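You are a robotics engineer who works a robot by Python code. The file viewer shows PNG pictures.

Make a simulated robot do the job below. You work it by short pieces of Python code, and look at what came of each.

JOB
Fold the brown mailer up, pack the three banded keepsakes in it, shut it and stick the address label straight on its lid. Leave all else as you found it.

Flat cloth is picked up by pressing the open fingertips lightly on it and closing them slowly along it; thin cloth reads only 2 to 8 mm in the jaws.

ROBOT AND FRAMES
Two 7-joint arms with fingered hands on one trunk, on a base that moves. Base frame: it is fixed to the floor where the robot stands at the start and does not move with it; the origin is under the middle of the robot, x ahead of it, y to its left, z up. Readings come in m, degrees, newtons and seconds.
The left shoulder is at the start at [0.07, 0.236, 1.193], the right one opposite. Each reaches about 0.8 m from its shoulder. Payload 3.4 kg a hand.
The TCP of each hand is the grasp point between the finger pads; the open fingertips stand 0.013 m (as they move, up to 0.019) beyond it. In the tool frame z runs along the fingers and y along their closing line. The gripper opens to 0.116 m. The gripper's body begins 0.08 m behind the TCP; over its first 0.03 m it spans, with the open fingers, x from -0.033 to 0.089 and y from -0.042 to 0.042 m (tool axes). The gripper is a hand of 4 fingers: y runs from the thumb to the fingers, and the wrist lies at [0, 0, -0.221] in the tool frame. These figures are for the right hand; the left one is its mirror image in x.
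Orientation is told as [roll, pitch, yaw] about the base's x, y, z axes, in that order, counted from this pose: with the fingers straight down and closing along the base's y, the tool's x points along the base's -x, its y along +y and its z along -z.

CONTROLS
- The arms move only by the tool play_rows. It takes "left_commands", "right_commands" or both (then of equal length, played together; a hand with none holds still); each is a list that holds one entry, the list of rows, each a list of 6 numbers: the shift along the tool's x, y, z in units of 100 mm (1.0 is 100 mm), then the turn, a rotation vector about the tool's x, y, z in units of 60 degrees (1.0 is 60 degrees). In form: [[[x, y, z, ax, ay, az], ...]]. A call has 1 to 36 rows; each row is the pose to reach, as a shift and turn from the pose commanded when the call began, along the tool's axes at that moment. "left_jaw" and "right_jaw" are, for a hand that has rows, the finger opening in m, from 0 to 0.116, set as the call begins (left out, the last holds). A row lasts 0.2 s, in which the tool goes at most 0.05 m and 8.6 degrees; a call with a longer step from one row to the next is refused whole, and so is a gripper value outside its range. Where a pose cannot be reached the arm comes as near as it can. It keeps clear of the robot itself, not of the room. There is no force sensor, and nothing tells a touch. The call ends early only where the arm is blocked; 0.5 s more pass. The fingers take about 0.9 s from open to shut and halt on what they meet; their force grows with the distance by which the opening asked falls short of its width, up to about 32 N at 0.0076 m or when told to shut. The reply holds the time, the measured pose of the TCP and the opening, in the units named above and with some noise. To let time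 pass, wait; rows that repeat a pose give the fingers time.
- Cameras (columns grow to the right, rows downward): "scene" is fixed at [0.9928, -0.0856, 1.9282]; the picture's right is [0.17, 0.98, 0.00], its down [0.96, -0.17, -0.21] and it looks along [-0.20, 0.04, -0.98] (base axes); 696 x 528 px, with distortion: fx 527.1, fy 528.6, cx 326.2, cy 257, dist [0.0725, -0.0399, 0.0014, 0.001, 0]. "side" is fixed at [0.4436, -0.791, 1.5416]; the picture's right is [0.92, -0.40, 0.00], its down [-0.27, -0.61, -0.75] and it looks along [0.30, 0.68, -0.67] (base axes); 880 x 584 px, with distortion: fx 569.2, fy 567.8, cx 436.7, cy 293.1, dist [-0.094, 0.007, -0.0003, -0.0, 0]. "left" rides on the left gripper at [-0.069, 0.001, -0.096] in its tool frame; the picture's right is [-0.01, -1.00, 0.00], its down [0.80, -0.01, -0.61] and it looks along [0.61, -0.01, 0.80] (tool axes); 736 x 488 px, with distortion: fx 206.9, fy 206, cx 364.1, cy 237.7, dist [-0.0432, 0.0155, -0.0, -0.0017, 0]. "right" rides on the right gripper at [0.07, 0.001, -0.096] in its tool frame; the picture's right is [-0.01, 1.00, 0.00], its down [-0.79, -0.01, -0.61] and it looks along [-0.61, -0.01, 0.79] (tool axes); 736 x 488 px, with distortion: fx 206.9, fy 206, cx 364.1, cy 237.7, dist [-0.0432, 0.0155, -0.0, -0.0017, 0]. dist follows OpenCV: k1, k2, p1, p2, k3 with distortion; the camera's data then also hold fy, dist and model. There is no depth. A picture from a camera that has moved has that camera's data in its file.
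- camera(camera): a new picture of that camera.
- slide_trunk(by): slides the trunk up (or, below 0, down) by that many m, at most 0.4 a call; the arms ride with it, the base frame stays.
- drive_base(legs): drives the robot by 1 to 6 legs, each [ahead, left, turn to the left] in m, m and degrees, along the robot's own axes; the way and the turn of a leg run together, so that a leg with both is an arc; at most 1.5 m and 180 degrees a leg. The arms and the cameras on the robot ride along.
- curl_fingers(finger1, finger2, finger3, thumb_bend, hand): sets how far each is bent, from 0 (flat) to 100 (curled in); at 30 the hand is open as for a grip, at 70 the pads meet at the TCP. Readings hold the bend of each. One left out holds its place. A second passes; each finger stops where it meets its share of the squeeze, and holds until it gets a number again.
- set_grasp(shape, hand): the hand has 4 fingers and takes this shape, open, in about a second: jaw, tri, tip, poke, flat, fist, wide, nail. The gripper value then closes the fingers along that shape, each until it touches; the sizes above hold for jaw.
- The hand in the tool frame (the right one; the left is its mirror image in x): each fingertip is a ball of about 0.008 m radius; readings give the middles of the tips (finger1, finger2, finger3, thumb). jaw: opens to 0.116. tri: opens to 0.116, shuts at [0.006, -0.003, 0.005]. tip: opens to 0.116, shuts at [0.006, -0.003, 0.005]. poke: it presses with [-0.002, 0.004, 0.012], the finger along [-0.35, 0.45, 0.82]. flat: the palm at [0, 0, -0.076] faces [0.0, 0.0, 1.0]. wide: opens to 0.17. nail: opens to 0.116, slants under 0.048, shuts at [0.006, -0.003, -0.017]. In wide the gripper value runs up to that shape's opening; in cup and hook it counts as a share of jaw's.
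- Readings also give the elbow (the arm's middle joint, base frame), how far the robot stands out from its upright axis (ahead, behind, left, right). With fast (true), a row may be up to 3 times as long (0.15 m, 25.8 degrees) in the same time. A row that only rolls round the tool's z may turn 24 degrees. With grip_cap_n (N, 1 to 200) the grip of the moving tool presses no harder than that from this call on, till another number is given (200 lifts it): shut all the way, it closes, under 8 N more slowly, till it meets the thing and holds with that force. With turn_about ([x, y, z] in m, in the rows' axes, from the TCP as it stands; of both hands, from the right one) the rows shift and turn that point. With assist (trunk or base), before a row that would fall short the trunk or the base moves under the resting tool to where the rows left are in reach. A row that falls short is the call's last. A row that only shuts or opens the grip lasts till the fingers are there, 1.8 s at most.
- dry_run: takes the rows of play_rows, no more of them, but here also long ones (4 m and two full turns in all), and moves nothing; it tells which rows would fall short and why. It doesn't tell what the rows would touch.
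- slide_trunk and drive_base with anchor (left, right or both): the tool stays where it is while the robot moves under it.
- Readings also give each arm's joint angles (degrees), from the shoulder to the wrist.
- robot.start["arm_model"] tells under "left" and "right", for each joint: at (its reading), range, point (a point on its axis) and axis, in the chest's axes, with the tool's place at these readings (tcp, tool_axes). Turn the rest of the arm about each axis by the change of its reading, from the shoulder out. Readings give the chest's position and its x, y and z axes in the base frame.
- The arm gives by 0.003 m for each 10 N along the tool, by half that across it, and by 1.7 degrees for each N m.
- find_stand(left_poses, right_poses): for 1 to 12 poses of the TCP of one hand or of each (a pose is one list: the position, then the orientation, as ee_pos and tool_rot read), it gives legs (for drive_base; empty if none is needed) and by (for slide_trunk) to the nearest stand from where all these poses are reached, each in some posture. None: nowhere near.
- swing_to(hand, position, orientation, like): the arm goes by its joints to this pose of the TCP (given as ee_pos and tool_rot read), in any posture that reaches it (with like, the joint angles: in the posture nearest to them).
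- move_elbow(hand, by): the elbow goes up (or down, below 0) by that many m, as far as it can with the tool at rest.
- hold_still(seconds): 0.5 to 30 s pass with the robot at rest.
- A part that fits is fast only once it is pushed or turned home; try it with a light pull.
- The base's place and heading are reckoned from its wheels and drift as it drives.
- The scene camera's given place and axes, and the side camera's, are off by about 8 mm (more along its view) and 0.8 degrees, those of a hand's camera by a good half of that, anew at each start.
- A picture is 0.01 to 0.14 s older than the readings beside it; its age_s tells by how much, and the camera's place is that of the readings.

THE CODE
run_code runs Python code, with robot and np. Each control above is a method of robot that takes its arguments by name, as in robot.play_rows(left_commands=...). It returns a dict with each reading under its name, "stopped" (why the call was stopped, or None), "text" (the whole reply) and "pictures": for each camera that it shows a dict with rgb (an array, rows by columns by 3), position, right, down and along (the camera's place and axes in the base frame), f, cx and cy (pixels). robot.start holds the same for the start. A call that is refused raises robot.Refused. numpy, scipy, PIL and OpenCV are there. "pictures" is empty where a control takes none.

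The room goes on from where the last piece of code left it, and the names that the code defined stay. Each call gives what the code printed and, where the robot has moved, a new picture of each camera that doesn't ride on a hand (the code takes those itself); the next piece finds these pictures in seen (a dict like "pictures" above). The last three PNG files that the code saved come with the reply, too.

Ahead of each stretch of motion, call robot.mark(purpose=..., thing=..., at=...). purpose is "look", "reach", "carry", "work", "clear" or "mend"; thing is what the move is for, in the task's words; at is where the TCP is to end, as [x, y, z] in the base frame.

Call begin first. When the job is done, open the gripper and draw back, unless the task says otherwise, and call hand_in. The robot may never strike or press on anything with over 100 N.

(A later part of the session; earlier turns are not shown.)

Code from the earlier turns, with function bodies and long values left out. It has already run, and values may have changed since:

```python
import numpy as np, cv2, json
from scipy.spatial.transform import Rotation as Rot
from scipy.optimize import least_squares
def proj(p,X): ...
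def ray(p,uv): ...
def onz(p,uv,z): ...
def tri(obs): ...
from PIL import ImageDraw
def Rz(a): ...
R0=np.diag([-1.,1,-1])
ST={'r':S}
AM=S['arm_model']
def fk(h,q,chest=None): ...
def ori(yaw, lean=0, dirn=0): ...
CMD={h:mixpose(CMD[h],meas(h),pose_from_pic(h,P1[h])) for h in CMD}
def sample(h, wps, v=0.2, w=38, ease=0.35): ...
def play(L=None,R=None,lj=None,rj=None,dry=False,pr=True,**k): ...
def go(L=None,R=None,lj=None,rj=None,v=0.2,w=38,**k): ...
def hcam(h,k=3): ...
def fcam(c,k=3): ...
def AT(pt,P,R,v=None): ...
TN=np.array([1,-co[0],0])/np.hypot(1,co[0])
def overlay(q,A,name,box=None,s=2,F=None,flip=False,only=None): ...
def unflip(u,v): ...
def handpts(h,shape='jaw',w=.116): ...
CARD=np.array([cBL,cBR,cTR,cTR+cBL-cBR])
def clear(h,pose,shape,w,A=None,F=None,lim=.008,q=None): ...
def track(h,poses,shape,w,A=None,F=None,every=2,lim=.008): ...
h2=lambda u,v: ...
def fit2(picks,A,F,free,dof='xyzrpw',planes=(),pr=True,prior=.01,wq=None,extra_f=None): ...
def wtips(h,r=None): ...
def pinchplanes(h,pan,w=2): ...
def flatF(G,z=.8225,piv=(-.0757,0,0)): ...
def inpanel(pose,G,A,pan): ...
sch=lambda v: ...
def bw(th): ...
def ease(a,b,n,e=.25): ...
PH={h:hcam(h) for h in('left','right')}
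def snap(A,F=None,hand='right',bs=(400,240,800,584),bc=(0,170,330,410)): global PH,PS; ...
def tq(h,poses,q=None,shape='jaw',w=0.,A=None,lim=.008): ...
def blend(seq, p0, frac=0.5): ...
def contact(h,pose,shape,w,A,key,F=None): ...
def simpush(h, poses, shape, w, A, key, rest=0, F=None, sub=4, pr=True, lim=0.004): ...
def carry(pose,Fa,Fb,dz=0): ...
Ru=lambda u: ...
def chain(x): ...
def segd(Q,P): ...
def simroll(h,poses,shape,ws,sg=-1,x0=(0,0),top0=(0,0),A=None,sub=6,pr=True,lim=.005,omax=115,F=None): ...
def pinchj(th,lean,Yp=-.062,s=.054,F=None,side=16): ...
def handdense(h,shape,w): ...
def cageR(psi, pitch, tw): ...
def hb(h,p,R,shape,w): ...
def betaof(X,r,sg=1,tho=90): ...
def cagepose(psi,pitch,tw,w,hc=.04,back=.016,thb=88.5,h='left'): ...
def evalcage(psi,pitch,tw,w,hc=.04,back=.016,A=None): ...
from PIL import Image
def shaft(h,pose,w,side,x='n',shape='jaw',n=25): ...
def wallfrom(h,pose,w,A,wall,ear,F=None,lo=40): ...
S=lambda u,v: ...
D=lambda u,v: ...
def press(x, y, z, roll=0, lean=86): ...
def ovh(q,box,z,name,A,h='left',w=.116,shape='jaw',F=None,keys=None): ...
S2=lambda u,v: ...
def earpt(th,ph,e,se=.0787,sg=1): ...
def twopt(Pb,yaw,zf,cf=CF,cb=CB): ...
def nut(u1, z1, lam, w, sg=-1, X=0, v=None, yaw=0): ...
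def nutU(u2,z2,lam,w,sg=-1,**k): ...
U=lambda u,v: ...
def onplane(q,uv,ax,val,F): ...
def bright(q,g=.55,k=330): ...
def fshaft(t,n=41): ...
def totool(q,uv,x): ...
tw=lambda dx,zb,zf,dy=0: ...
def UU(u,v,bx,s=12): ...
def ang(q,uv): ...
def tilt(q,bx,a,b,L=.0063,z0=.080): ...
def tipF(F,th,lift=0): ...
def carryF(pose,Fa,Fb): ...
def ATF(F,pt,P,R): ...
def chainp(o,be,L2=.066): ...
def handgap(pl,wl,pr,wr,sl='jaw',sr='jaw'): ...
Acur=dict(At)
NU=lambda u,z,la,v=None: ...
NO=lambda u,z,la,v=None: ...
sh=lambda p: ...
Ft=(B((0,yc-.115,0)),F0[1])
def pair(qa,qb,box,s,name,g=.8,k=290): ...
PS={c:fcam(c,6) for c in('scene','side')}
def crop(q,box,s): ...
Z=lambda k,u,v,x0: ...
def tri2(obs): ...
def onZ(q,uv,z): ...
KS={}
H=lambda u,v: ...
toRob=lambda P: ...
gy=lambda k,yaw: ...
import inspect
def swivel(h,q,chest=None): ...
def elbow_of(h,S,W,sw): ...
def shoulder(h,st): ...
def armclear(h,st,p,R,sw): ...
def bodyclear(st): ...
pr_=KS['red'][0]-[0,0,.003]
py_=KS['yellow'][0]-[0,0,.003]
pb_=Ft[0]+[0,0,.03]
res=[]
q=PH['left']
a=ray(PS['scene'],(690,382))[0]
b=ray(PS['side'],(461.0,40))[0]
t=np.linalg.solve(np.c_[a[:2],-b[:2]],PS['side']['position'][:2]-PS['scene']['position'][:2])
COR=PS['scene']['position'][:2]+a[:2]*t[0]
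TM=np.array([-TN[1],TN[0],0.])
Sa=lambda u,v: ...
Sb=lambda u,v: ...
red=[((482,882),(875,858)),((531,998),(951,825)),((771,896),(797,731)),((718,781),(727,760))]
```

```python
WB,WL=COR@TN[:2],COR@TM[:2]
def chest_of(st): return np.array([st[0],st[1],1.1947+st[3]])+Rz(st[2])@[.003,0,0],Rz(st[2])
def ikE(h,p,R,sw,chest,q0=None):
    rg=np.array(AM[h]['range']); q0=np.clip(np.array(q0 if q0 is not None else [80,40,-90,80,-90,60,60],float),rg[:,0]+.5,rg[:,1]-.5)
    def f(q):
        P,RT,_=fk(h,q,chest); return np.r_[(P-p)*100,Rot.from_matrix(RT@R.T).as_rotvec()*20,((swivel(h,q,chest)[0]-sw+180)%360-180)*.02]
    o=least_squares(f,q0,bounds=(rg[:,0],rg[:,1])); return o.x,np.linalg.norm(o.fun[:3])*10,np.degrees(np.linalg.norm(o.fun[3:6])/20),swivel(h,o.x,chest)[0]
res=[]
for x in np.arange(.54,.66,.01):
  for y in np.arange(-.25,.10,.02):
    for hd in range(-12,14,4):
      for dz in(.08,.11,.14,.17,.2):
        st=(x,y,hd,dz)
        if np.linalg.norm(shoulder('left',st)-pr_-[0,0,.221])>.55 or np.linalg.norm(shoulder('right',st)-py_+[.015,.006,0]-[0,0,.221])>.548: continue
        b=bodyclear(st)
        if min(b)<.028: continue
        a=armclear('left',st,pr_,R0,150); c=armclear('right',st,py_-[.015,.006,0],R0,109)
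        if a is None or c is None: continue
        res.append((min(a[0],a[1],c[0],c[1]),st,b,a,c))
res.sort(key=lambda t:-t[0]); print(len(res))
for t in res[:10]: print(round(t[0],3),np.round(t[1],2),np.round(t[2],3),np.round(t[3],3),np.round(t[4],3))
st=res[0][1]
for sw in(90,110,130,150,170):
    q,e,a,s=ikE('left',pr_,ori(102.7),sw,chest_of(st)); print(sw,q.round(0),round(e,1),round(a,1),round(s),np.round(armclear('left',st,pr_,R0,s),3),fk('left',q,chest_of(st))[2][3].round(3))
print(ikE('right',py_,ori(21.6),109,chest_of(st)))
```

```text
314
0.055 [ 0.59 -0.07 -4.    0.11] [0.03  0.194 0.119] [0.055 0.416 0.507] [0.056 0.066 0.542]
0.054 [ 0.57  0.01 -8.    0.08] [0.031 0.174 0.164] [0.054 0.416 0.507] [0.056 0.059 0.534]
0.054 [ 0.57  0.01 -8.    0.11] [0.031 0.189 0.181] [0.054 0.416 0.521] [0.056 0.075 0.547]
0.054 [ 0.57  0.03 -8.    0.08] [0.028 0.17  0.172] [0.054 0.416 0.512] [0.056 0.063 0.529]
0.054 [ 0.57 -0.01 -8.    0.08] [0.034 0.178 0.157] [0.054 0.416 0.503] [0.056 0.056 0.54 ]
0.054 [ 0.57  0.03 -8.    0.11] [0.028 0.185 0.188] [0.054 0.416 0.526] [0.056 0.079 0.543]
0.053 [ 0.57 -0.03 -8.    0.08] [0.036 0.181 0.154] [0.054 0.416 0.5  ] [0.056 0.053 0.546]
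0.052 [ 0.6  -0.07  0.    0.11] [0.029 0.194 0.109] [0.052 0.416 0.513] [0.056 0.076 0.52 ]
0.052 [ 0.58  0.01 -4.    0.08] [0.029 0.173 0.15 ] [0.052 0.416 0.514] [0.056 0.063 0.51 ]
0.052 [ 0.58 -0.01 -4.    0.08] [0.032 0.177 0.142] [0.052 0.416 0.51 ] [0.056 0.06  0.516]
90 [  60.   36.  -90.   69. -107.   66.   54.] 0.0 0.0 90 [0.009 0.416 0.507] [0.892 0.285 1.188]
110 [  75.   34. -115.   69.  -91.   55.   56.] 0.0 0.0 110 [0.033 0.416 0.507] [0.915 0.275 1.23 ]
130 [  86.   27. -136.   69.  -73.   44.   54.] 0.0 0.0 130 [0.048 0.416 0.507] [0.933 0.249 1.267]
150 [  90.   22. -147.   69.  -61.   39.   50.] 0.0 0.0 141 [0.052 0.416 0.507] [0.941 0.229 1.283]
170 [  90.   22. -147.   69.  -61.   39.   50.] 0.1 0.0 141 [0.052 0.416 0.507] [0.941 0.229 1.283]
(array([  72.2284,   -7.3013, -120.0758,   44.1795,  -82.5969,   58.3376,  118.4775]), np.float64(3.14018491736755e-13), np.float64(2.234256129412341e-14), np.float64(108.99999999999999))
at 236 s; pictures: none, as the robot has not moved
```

```python
pbl,ybl=KS['blue']
def RobP(own,yaw,lean=0,dirn=0,st=None):
    x,y,hd=(st or ST['r']['robot x, y, heading'])[:3]; return Rz(hd)@np.array(own,float)+[x,y,0],ori(yaw+hd,lean,dirn+hd)
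wl=[AT((0,0,0),(-.001,.108,.085),ori(180,11,90)),AT((0,0,0),(-.008,.135,.128),ori(172,8,90)),(np.array([.69,-.13,.955]),ori(128,2,90)),(np.r_[pbl[:2],.905],ori(ybl))]
wr=[AT((0,0,0),(-.001,-.03,.09),ori(0,18,270)),AT((0,0,0),(-.02,-.06,.16),ori(3,12,270)),RobP((.37,-.2,1.06),25)]
sl=sample('left',wl,.24,42); sr=sample('right',wr,.16,38); print(len(sl),len(sr))
track('left',sl,'jaw',.09,Acur,Ft,every=1); track('right',sr,'jaw',0.,Acur,Ft)
print([handgap(a,.09,sr[min(i,len(sr)-1)],0.)[0] for i,a in enumerate(sl)])
play(sl,sr,dry=True)
```

```text
13 13
  l 0 [  66.   47.  -82.  108. -103.   73.  157.] 0.0 0.0 []
  l 1 [  71.   47.  -80.  110. -100.   80.  159.] 0.0 0.0 []
  l 2 [ 75.  49. -78. 113. -96.  86. 154.] 0.0 0.0 []
  l 3 [ 76.  54. -78. 116. -95.  88. 145.] 0.0 0.0 []
  l 4 [ 75.  59. -78. 120. -94.  88. 136.] 0.0 0.0 []
  l 5 [ 75.  66. -77. 124. -93.  88. 125.] 0.0 0.0 []
  l 6 [ 75.  73. -77. 128. -92.  88. 115.] 0.0 0.0 []
  l 7 [ 74.  80. -77. 131. -92.  87. 103.] 0.0 0.0 []
  l 8 [ 74.  88. -78. 133. -92.  86.  90.] 0.0 0.0 []
  l 9 [ 73.  96. -79. 135. -92.  84.  76.] 0.0 0.0 []
  l 10 [ 71. 103. -82. 134. -94.  79.  61.] 0.0 0.0 []
  l 11 [ 69. 107. -85. 133. -96.  75.  50.] 0.0 0.0 []
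  l 12 [ 68. 108. -86. 133. -96.  73.  46.] 0.0 0.0 []
  r 0 [  91.   25. -117.   91.  -74.   46.  139.] 0.0 0.0 ['table:tip-c 8', 'base:tip-c 4']
  r 2 [  99.   27. -116.   96.  -72.   52.  143.] 0.0 0.0 []
  r 4 [ 107.   29. -114.  101.  -69.   61.  144.] 0.0 0.0 []
  r 6 [ 114.   35. -112.  107.  -68.   69.  142.] 0.0 0.0 []
  r 8 [ 120.   43. -112.  115.  -67.   77.  137.] 0.0 0.0 []
  r 10 [ 125.   53. -112.  122.  -68.   84.  131.] 0.0 0.0 []
  r 12 [ 128.   60. -113.  127.  -69.   88.  127.] 0.0 0.0 []
[38, 39, 57, 83, 117, 163, 218, 275, 332, 389, 441, 485, 500]
13 rows: every row is in reach
left fingertips at the last pose, as now bent (base frame): [[0.612, -0.001, 0.902], [0.621, -0.038, 0.903], [0.686, -0.024, 0.903], [0.677, 0.012, 0.902]]
right fingertips at the last pose, as now bent (base frame): [[0.615, -0.623, 1.053], [0.652, -0.612, 1.055], [0.655, -0.622, 1.056], [0.618, -0.632, 1.056]]
at 236 s; pictures: scene, side
```

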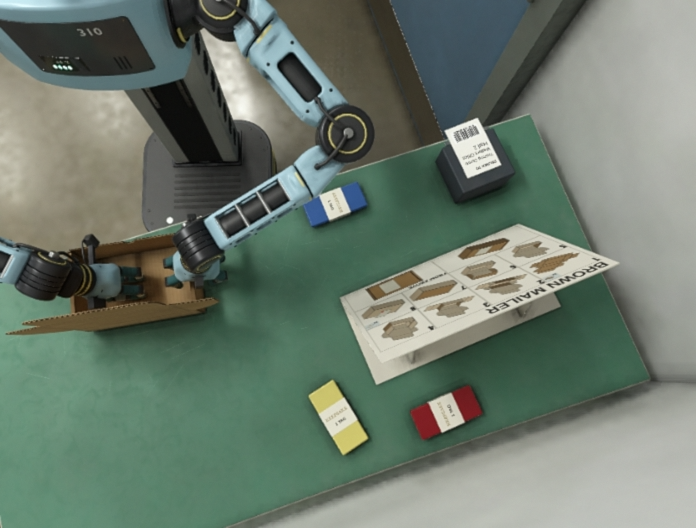

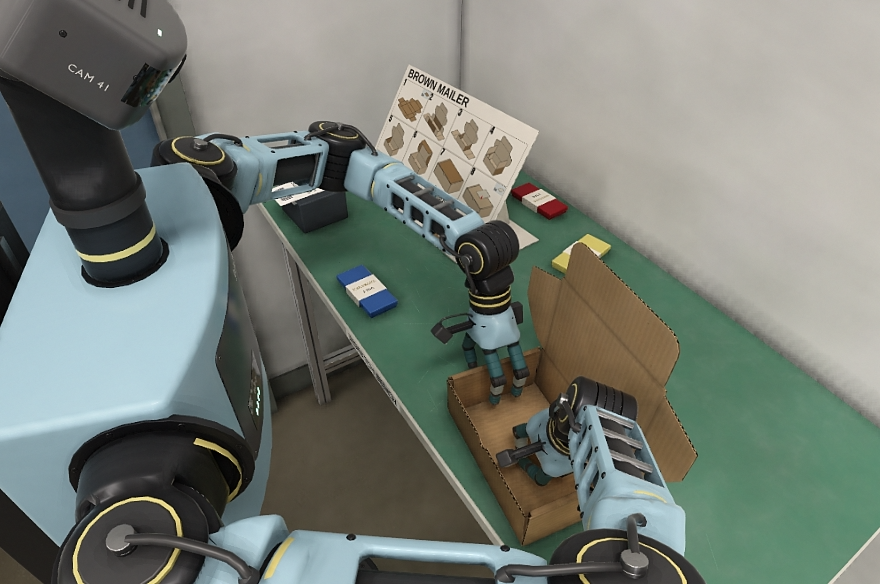

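```python
robot.mark(purpose='reach',thing='blue banded keepsake',at=[float(x) for x in sl[-1][0]])
r=play(sl,sr,lj=0.09)
PS={c:fcam(c) for c in('scene','side')}; PH={h:hcam(h) for h in('left','right')}
def kspoly(p,yaw,L=.130,W=.059): return np.array([[a*L/2,b*W/2,0] for a,b in((1,1),(1,-1),(-1,-1),(-1,1))])@Rz(yaw).T+p
def drawP(q,Ps,name,box=None,s=2,flip=False,col=(255,0,255)):
    H,W=q['rgb'].shape[:2]; box=box or (0,0,W,H); im=crop(q,box,s); d=ImageDraw.Draw(im)
    for P in Ps:
        for a,b in zip(P,np.roll(P,-1,0)):
            uv=(proj(q,a+np.linspace(0,1,10)[:,None]*(b-a))-box[:2]+.5)*s; d.line([tuple(x) for x in uv],fill=col,width=1)
    if flip: im=im.rotate(180)
    if name: im.save(name)
    return im
drawP(PH['left'],[kspoly(pbl,ybl)],'b.png',flip=True)
overlay(PS['side'],Acur,'a.png',(400,240,800,584),3,F=Ft); overlay(PS['scene'],Acur,'c.png',(0,170,330,410),4,F=Ft)
```

```text
left B [-0.1174  0.4126  0.0856] err mm [-3.1 -0.5  3.1] rot [-0.   0.   0.2] open 0.0897 q [ 71. 110. -88. 134. -97.  74.  46.]
right B [-0.1123 -0.2021  0.236 ] err mm [-0.4 -0.9 -1.5] rot [0.  0.  0.3] open 0.0 q [ 128.   60. -113.  127.  -69.   88.  128.]
t 239.6 stopped None
at 240 s; pictures: scene, side, b.png, a.png, c.png
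```

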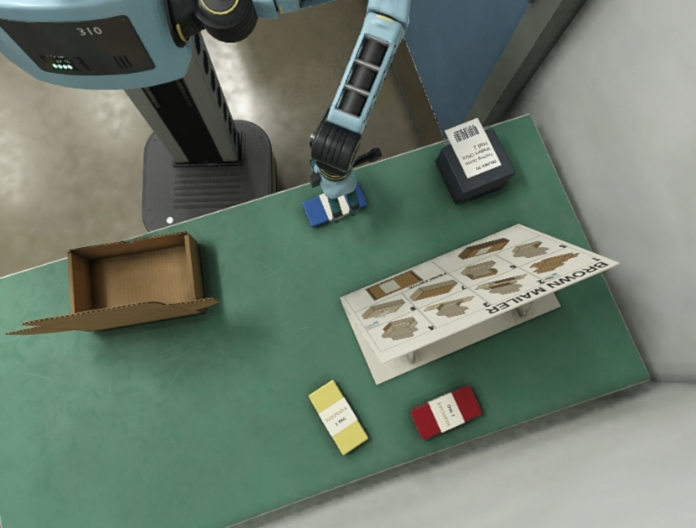

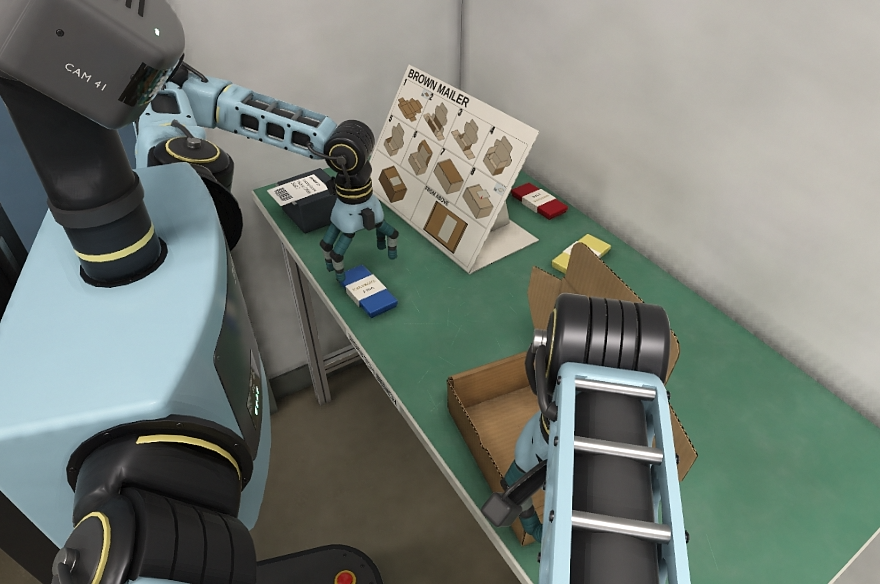

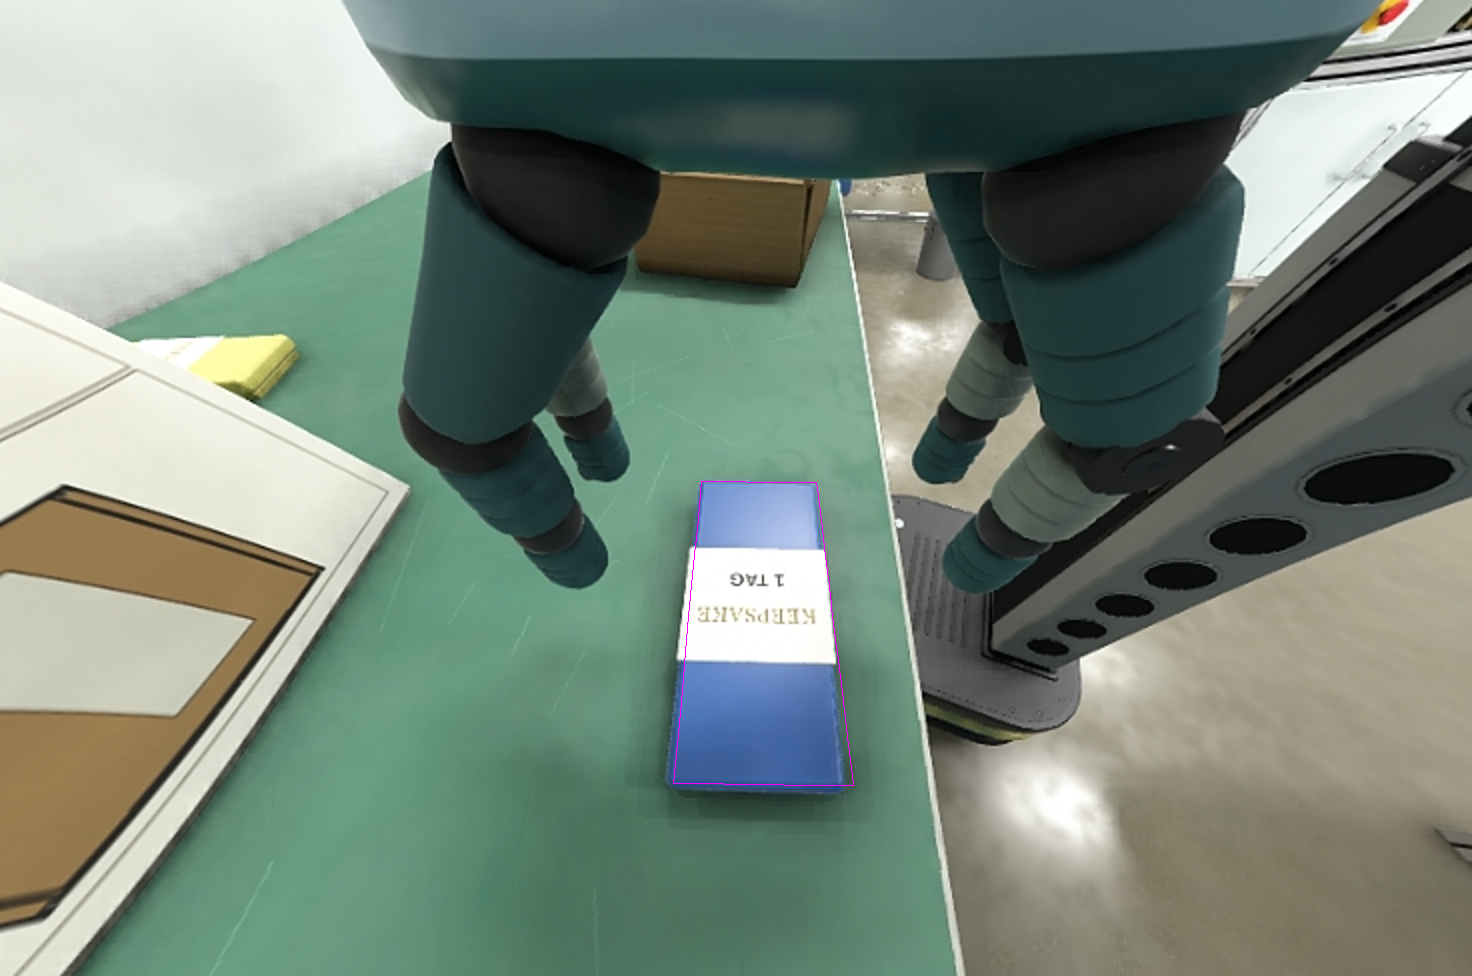

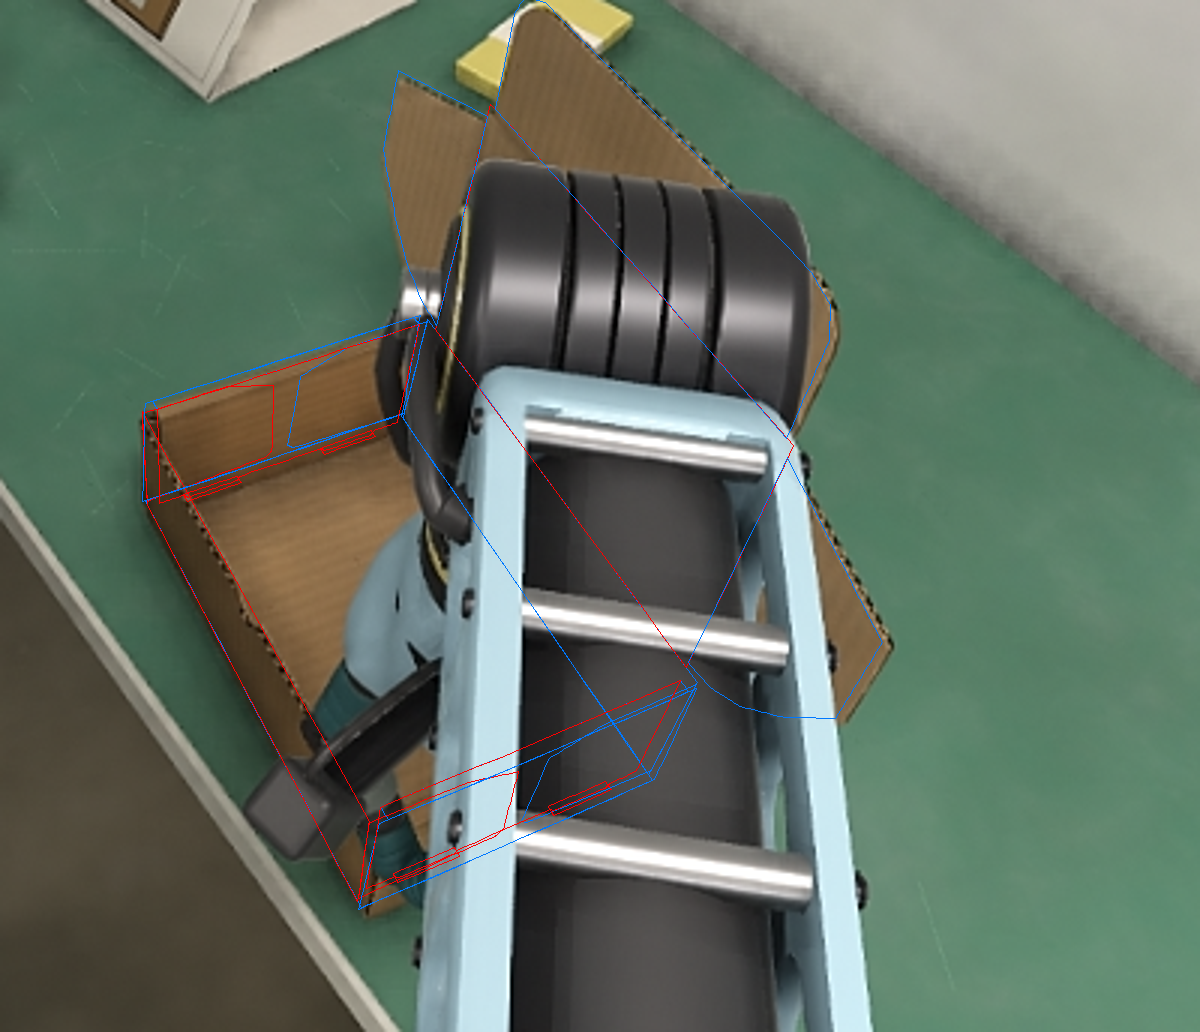

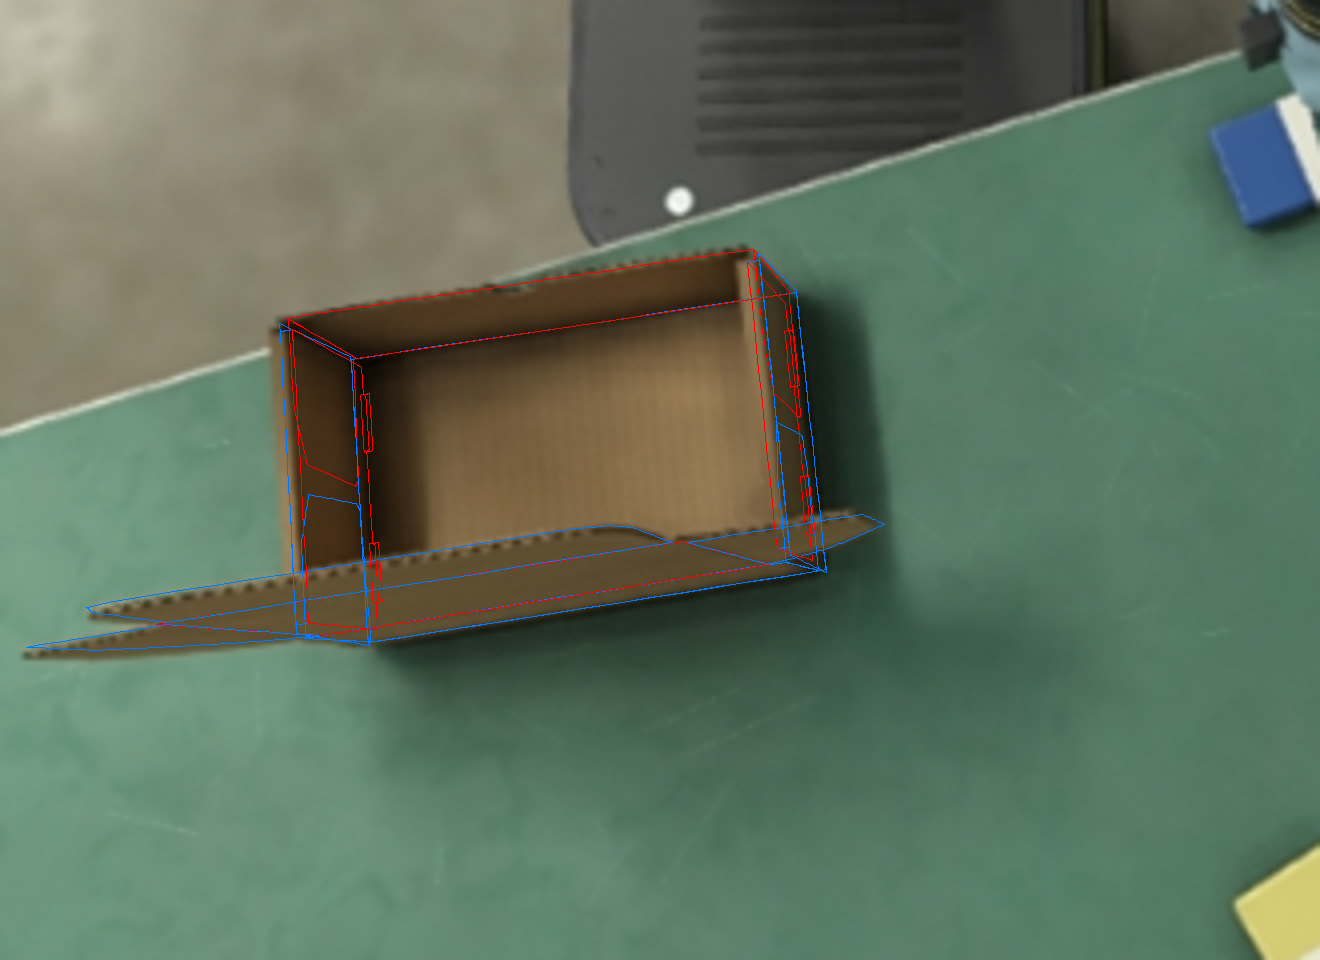

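```python
q=PH['left']
def rectfit(X):
    X=np.array(X); c=X.mean(0); e=(X[0]+X[1]-X[2]-X[3])/2; w=(X[0]+X[3]-X[1]-X[2])/2
    return c,np.degrees(np.arctan2(e[1],e[0])),np.linalg.norm(e),np.linalg.norm(w)
for z in(.834,.836,.838): print(z,rectfit(onz(q,[unflip(*u) for u in((843,790),(667,786),(701,481),(818,481))],z)))
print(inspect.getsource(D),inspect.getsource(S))
pk=[(PS['scene'],S(272,329),'oR',(-.077,-.197)),(PS['scene'],S(24,655),'dR',(.271,-.1765)),(PS['scene'],S(880,523),'dL',(.271,.1765)),(PS['scene'],S(750,247),'f',(-.1535,.115)),(PS['scene'],S(793,291),'base',(-.0757,.118)),(PS['scene'],S(823,570),'base',(.0757,.118)),
    (PS['side'],D(147,502),'base',(-.0757,.118)),(PS['side'],D(365,915),'base',(-.0757,-.118)),(PS['side'],D(401,74),'dL',(.271,.1765)),(PS['side'],D(893,647),'dR',(.271,-.1765)),
    (q,unflip(637,270),'base',(.0757,.119),-.002),(q,unflip(797,287),'base',(-.0757,.119),-.002)]
Fn,An=fit2(pk,Acur,Ft,['b','f','dL','dR','oR'],'xyw')
```

```text
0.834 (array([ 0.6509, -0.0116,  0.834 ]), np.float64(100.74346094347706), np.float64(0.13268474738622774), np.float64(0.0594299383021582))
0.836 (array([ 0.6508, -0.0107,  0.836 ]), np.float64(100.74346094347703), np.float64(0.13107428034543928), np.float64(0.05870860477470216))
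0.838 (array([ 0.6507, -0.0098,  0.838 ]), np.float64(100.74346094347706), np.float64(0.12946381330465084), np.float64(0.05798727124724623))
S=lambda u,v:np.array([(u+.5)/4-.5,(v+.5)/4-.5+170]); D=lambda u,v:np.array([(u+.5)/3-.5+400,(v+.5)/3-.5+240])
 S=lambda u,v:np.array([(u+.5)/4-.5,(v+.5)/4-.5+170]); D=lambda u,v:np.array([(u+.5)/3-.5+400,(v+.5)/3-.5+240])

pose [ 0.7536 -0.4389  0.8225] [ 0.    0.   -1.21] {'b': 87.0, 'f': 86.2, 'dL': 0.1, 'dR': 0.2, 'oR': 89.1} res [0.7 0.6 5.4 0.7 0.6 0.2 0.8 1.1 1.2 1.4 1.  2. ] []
at 240 s; pictures: none, as the robot has not moved
```

```python
F0=Fn; Acur={**Acur,'b':87.,'f':86.2,'dL':.5,'dR':.5}
g=(np.array([.6535,-.0108,.8330]),ori(100.9))
robot.mark(purpose='reach',thing='blue banded keepsake',at=[.651,-.011,.8355])
r=go(L=[g],v=.12)
print(wtips('left').round(4))
r=play(L=[g],lj=0.,grip_cap_n=14)
print(wtips('left').round(4),r['left_bend'])
PH['left']=hcam('left'); drawP(PH['left'],[kspoly(np.array([.6508,-.0107,.836]),100.8)],'b.png',flip=True)
```

```text
left B [-0.1102  0.425   0.0119] err mm [-1.  -0.9  1.4] rot [0.  0.  0.3] open 0.0897 q [  64.  102.  -95.  127. -105.   62.   48.]
right B [-0.112  -0.188   0.2374] err mm [ 1.   1.3 -0.1] rot [-0.1 -0.   0.3] open 0.0 q [ 128.   60. -113.  127.  -69.   88.  128.]
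t 241.1 stopped None
[[ 0.5972 -0.003   0.8297]
 [ 0.6039 -0.0405  0.8304]
 [ 0.7084 -0.0201  0.8289]
 [ 0.7022  0.0166  0.8297]]
left B [-0.1102  0.4249  0.0117] err mm [-1.  -1.   1.2] rot [-0.1 -0.1  0.4] open 0.0532 q [  64.  102.  -95.  127. -105.   62.   48.]
right B [-0.1119 -0.1879  0.2374] err mm [ 1.1  1.4 -0.1] rot [-0.1 -0.   0.3] open 0.0 q [ 128.   60. -113.  127.  -69.   88.  128.]
t 243.3 stopped None
[[ 0.6135 -0.0004  0.8283]
 [ 0.6218 -0.0366  0.8288]
 [ 0.691  -0.0237  0.8297]
 [ 0.6814  0.0129  0.8299]] [51.0, 51.0, 52.0, 51.0]
at 243 s; pictures: scene, side, b.png
```

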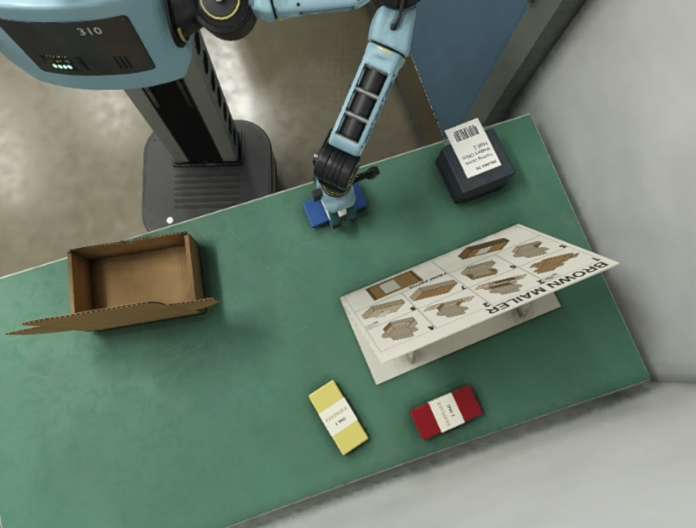

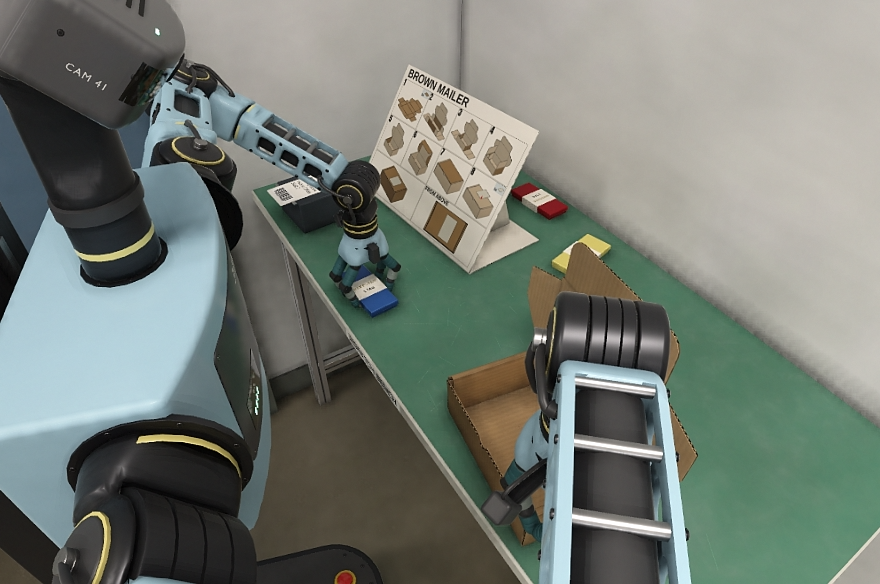

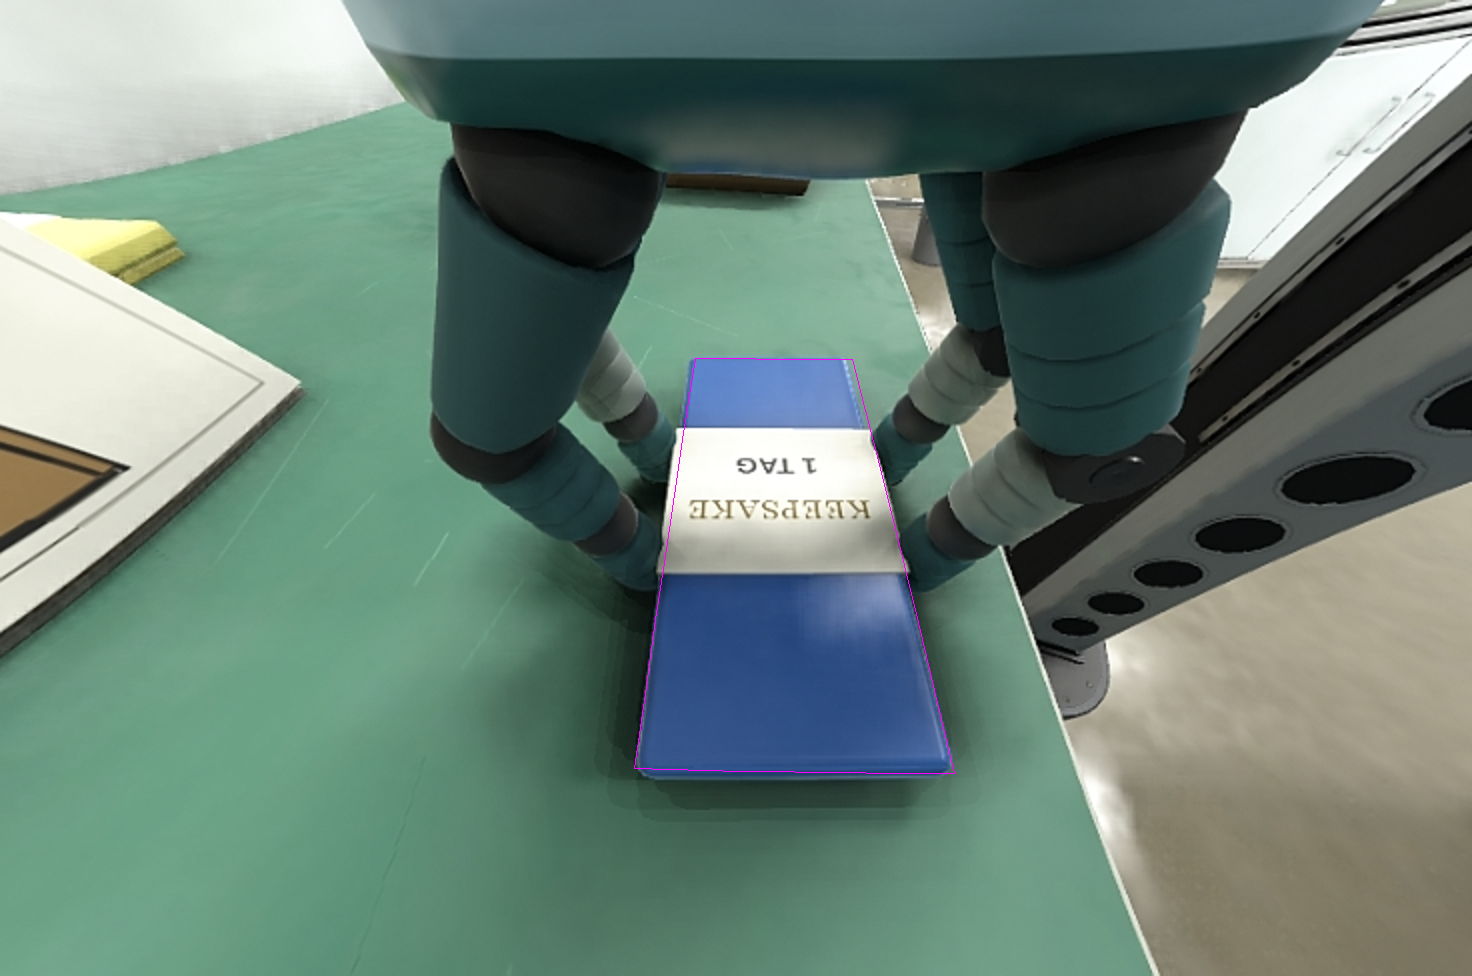

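```python
wl=[(np.array([.657,-.025,.885]),ori(100.5)),(np.array([.69,-.14,.938]),ori(96)),AT((0,0,0),(-.006,.07,.122),ori(90)),AT((0,0,0),(0,.008,.10),ori(90)),AT((0,0,0),(.0005,.001,.058),ori(90),.12)]
sl=sample('left',wl,.22,40); print(len(sl))
track('left',sl,'jaw',.056,Acur,F0,every=1,lim=.015)
for p in sl:
    K=kspoly(np.zeros(3),0)@p[1].T+p[0]-[0,0,.0142]; Kb=(K-F0[0])@F0[1]; print(Kb[:,1].min().round(3),Kb[:,1].max().round(3),Kb[:,2].min().round(3),end=' | ')
fin=AT((0,0,0),(.0005,.001,.0135),ori(90)); print(clear('left',fin,'jaw',.075,Acur,F0,lim=.015),handgap(fin,.06,CMD['right'],0.))
```

```text
15
  l 0 [  64.  102.  -94.  127. -104.   64.   47.] 0.0 0.0 ['table:tip+n 12']
  l 1 [  67.  104.  -90.  131. -101.   70.   48.] 0.0 0.0 []
  l 2 [ 70. 101. -86. 133. -98.  77.  52.] 0.0 0.0 []
  l 3 [ 72.  93. -83. 134. -97.  82.  58.] 0.0 0.0 []
  l 4 [ 74.  84. -82. 133. -96.  86.  64.] 0.0 0.0 []
  l 5 [ 75.  74. -82. 131. -97.  88.  70.] 0.0 0.0 []
  l 6 [ 76.  64. -82. 126. -97.  90.  74.] 0.0 0.0 []
  l 7 [ 77.  55. -82. 121. -97.  92.  77.] 0.0 0.0 []
  l 8 [ 78.  45. -83. 115. -98.  93.  78.] 0.0 0.0 []
  l 9 [ 79.  36. -83. 108. -98.  93.  79.] 0.0 0.0 []
  l 10 [ 80.  27. -84. 100. -99.  93.  79.] 0.0 0.0 []
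  l 11 [  79.   19.  -85.   92. -100.   92.   80.] 0.0 0.0 []
  l 12 [  77.   16.  -87.   88. -102.   89.   79.] 0.0 0.0 []
  l 13 [  76.   15.  -88.   86. -104.   87.   79.] 0.0 0.0 ['lid:mid-c 14']
  l 14 [  75.   15.  -89.   86. -104.   87.   79.] 0.0 0.0 ['lid:mid-c 14']
0.355 0.494 0.008 | 0.345 0.484 0.043 | 0.316 0.455 0.072 | 0.279 0.417 0.09 | 0.239 0.376 0.1 | 0.199 0.334 0.103 | 0.158 0.293 0.105 | 0.118 0.251 0.106 | 0.077 0.209 0.107 | 0.035 0.166 0.108 | -0.007 0.123 0.107 | -0.048 0.082 0.094 | -0.062 0.068 0.07 | -0.064 0.066 0.05 | -0.064 0.066 0.044 | ['table:tip+n 3', 'base:tip+n -1', 'f:mid+c 11', 'b:mid-n 9'] (113, np.str_('drum'), np.str_('mid+n'))
at 243 s; pictures: none, as the robot has not moved
```

```python
robot.mark(purpose='carry',thing='blue banded keepsake',at=[float(x) for x in fin[0]])
r=play(L=sl)
snap(Acur,F0,'left')
```

```text
left B [ 0.0017 -0.0014  0.0604] err mm [ 1.2 -2.4  2.4] rot [ 0.1  0.1 -0.1] open 0.0531 q [  75.   15.  -87.   87. -105.   88.   79.]
right B [-0.1129 -0.1888  0.2371] err mm [ 0.2  0.5 -0.4] rot [0.  0.  0.3] open 0.0 q [ 128.   60. -113.  128.  -69.   88.  128.]
t 247.6 stopped None
at 248 s; pictures: scene, side, b.png, a.png, c.png
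```

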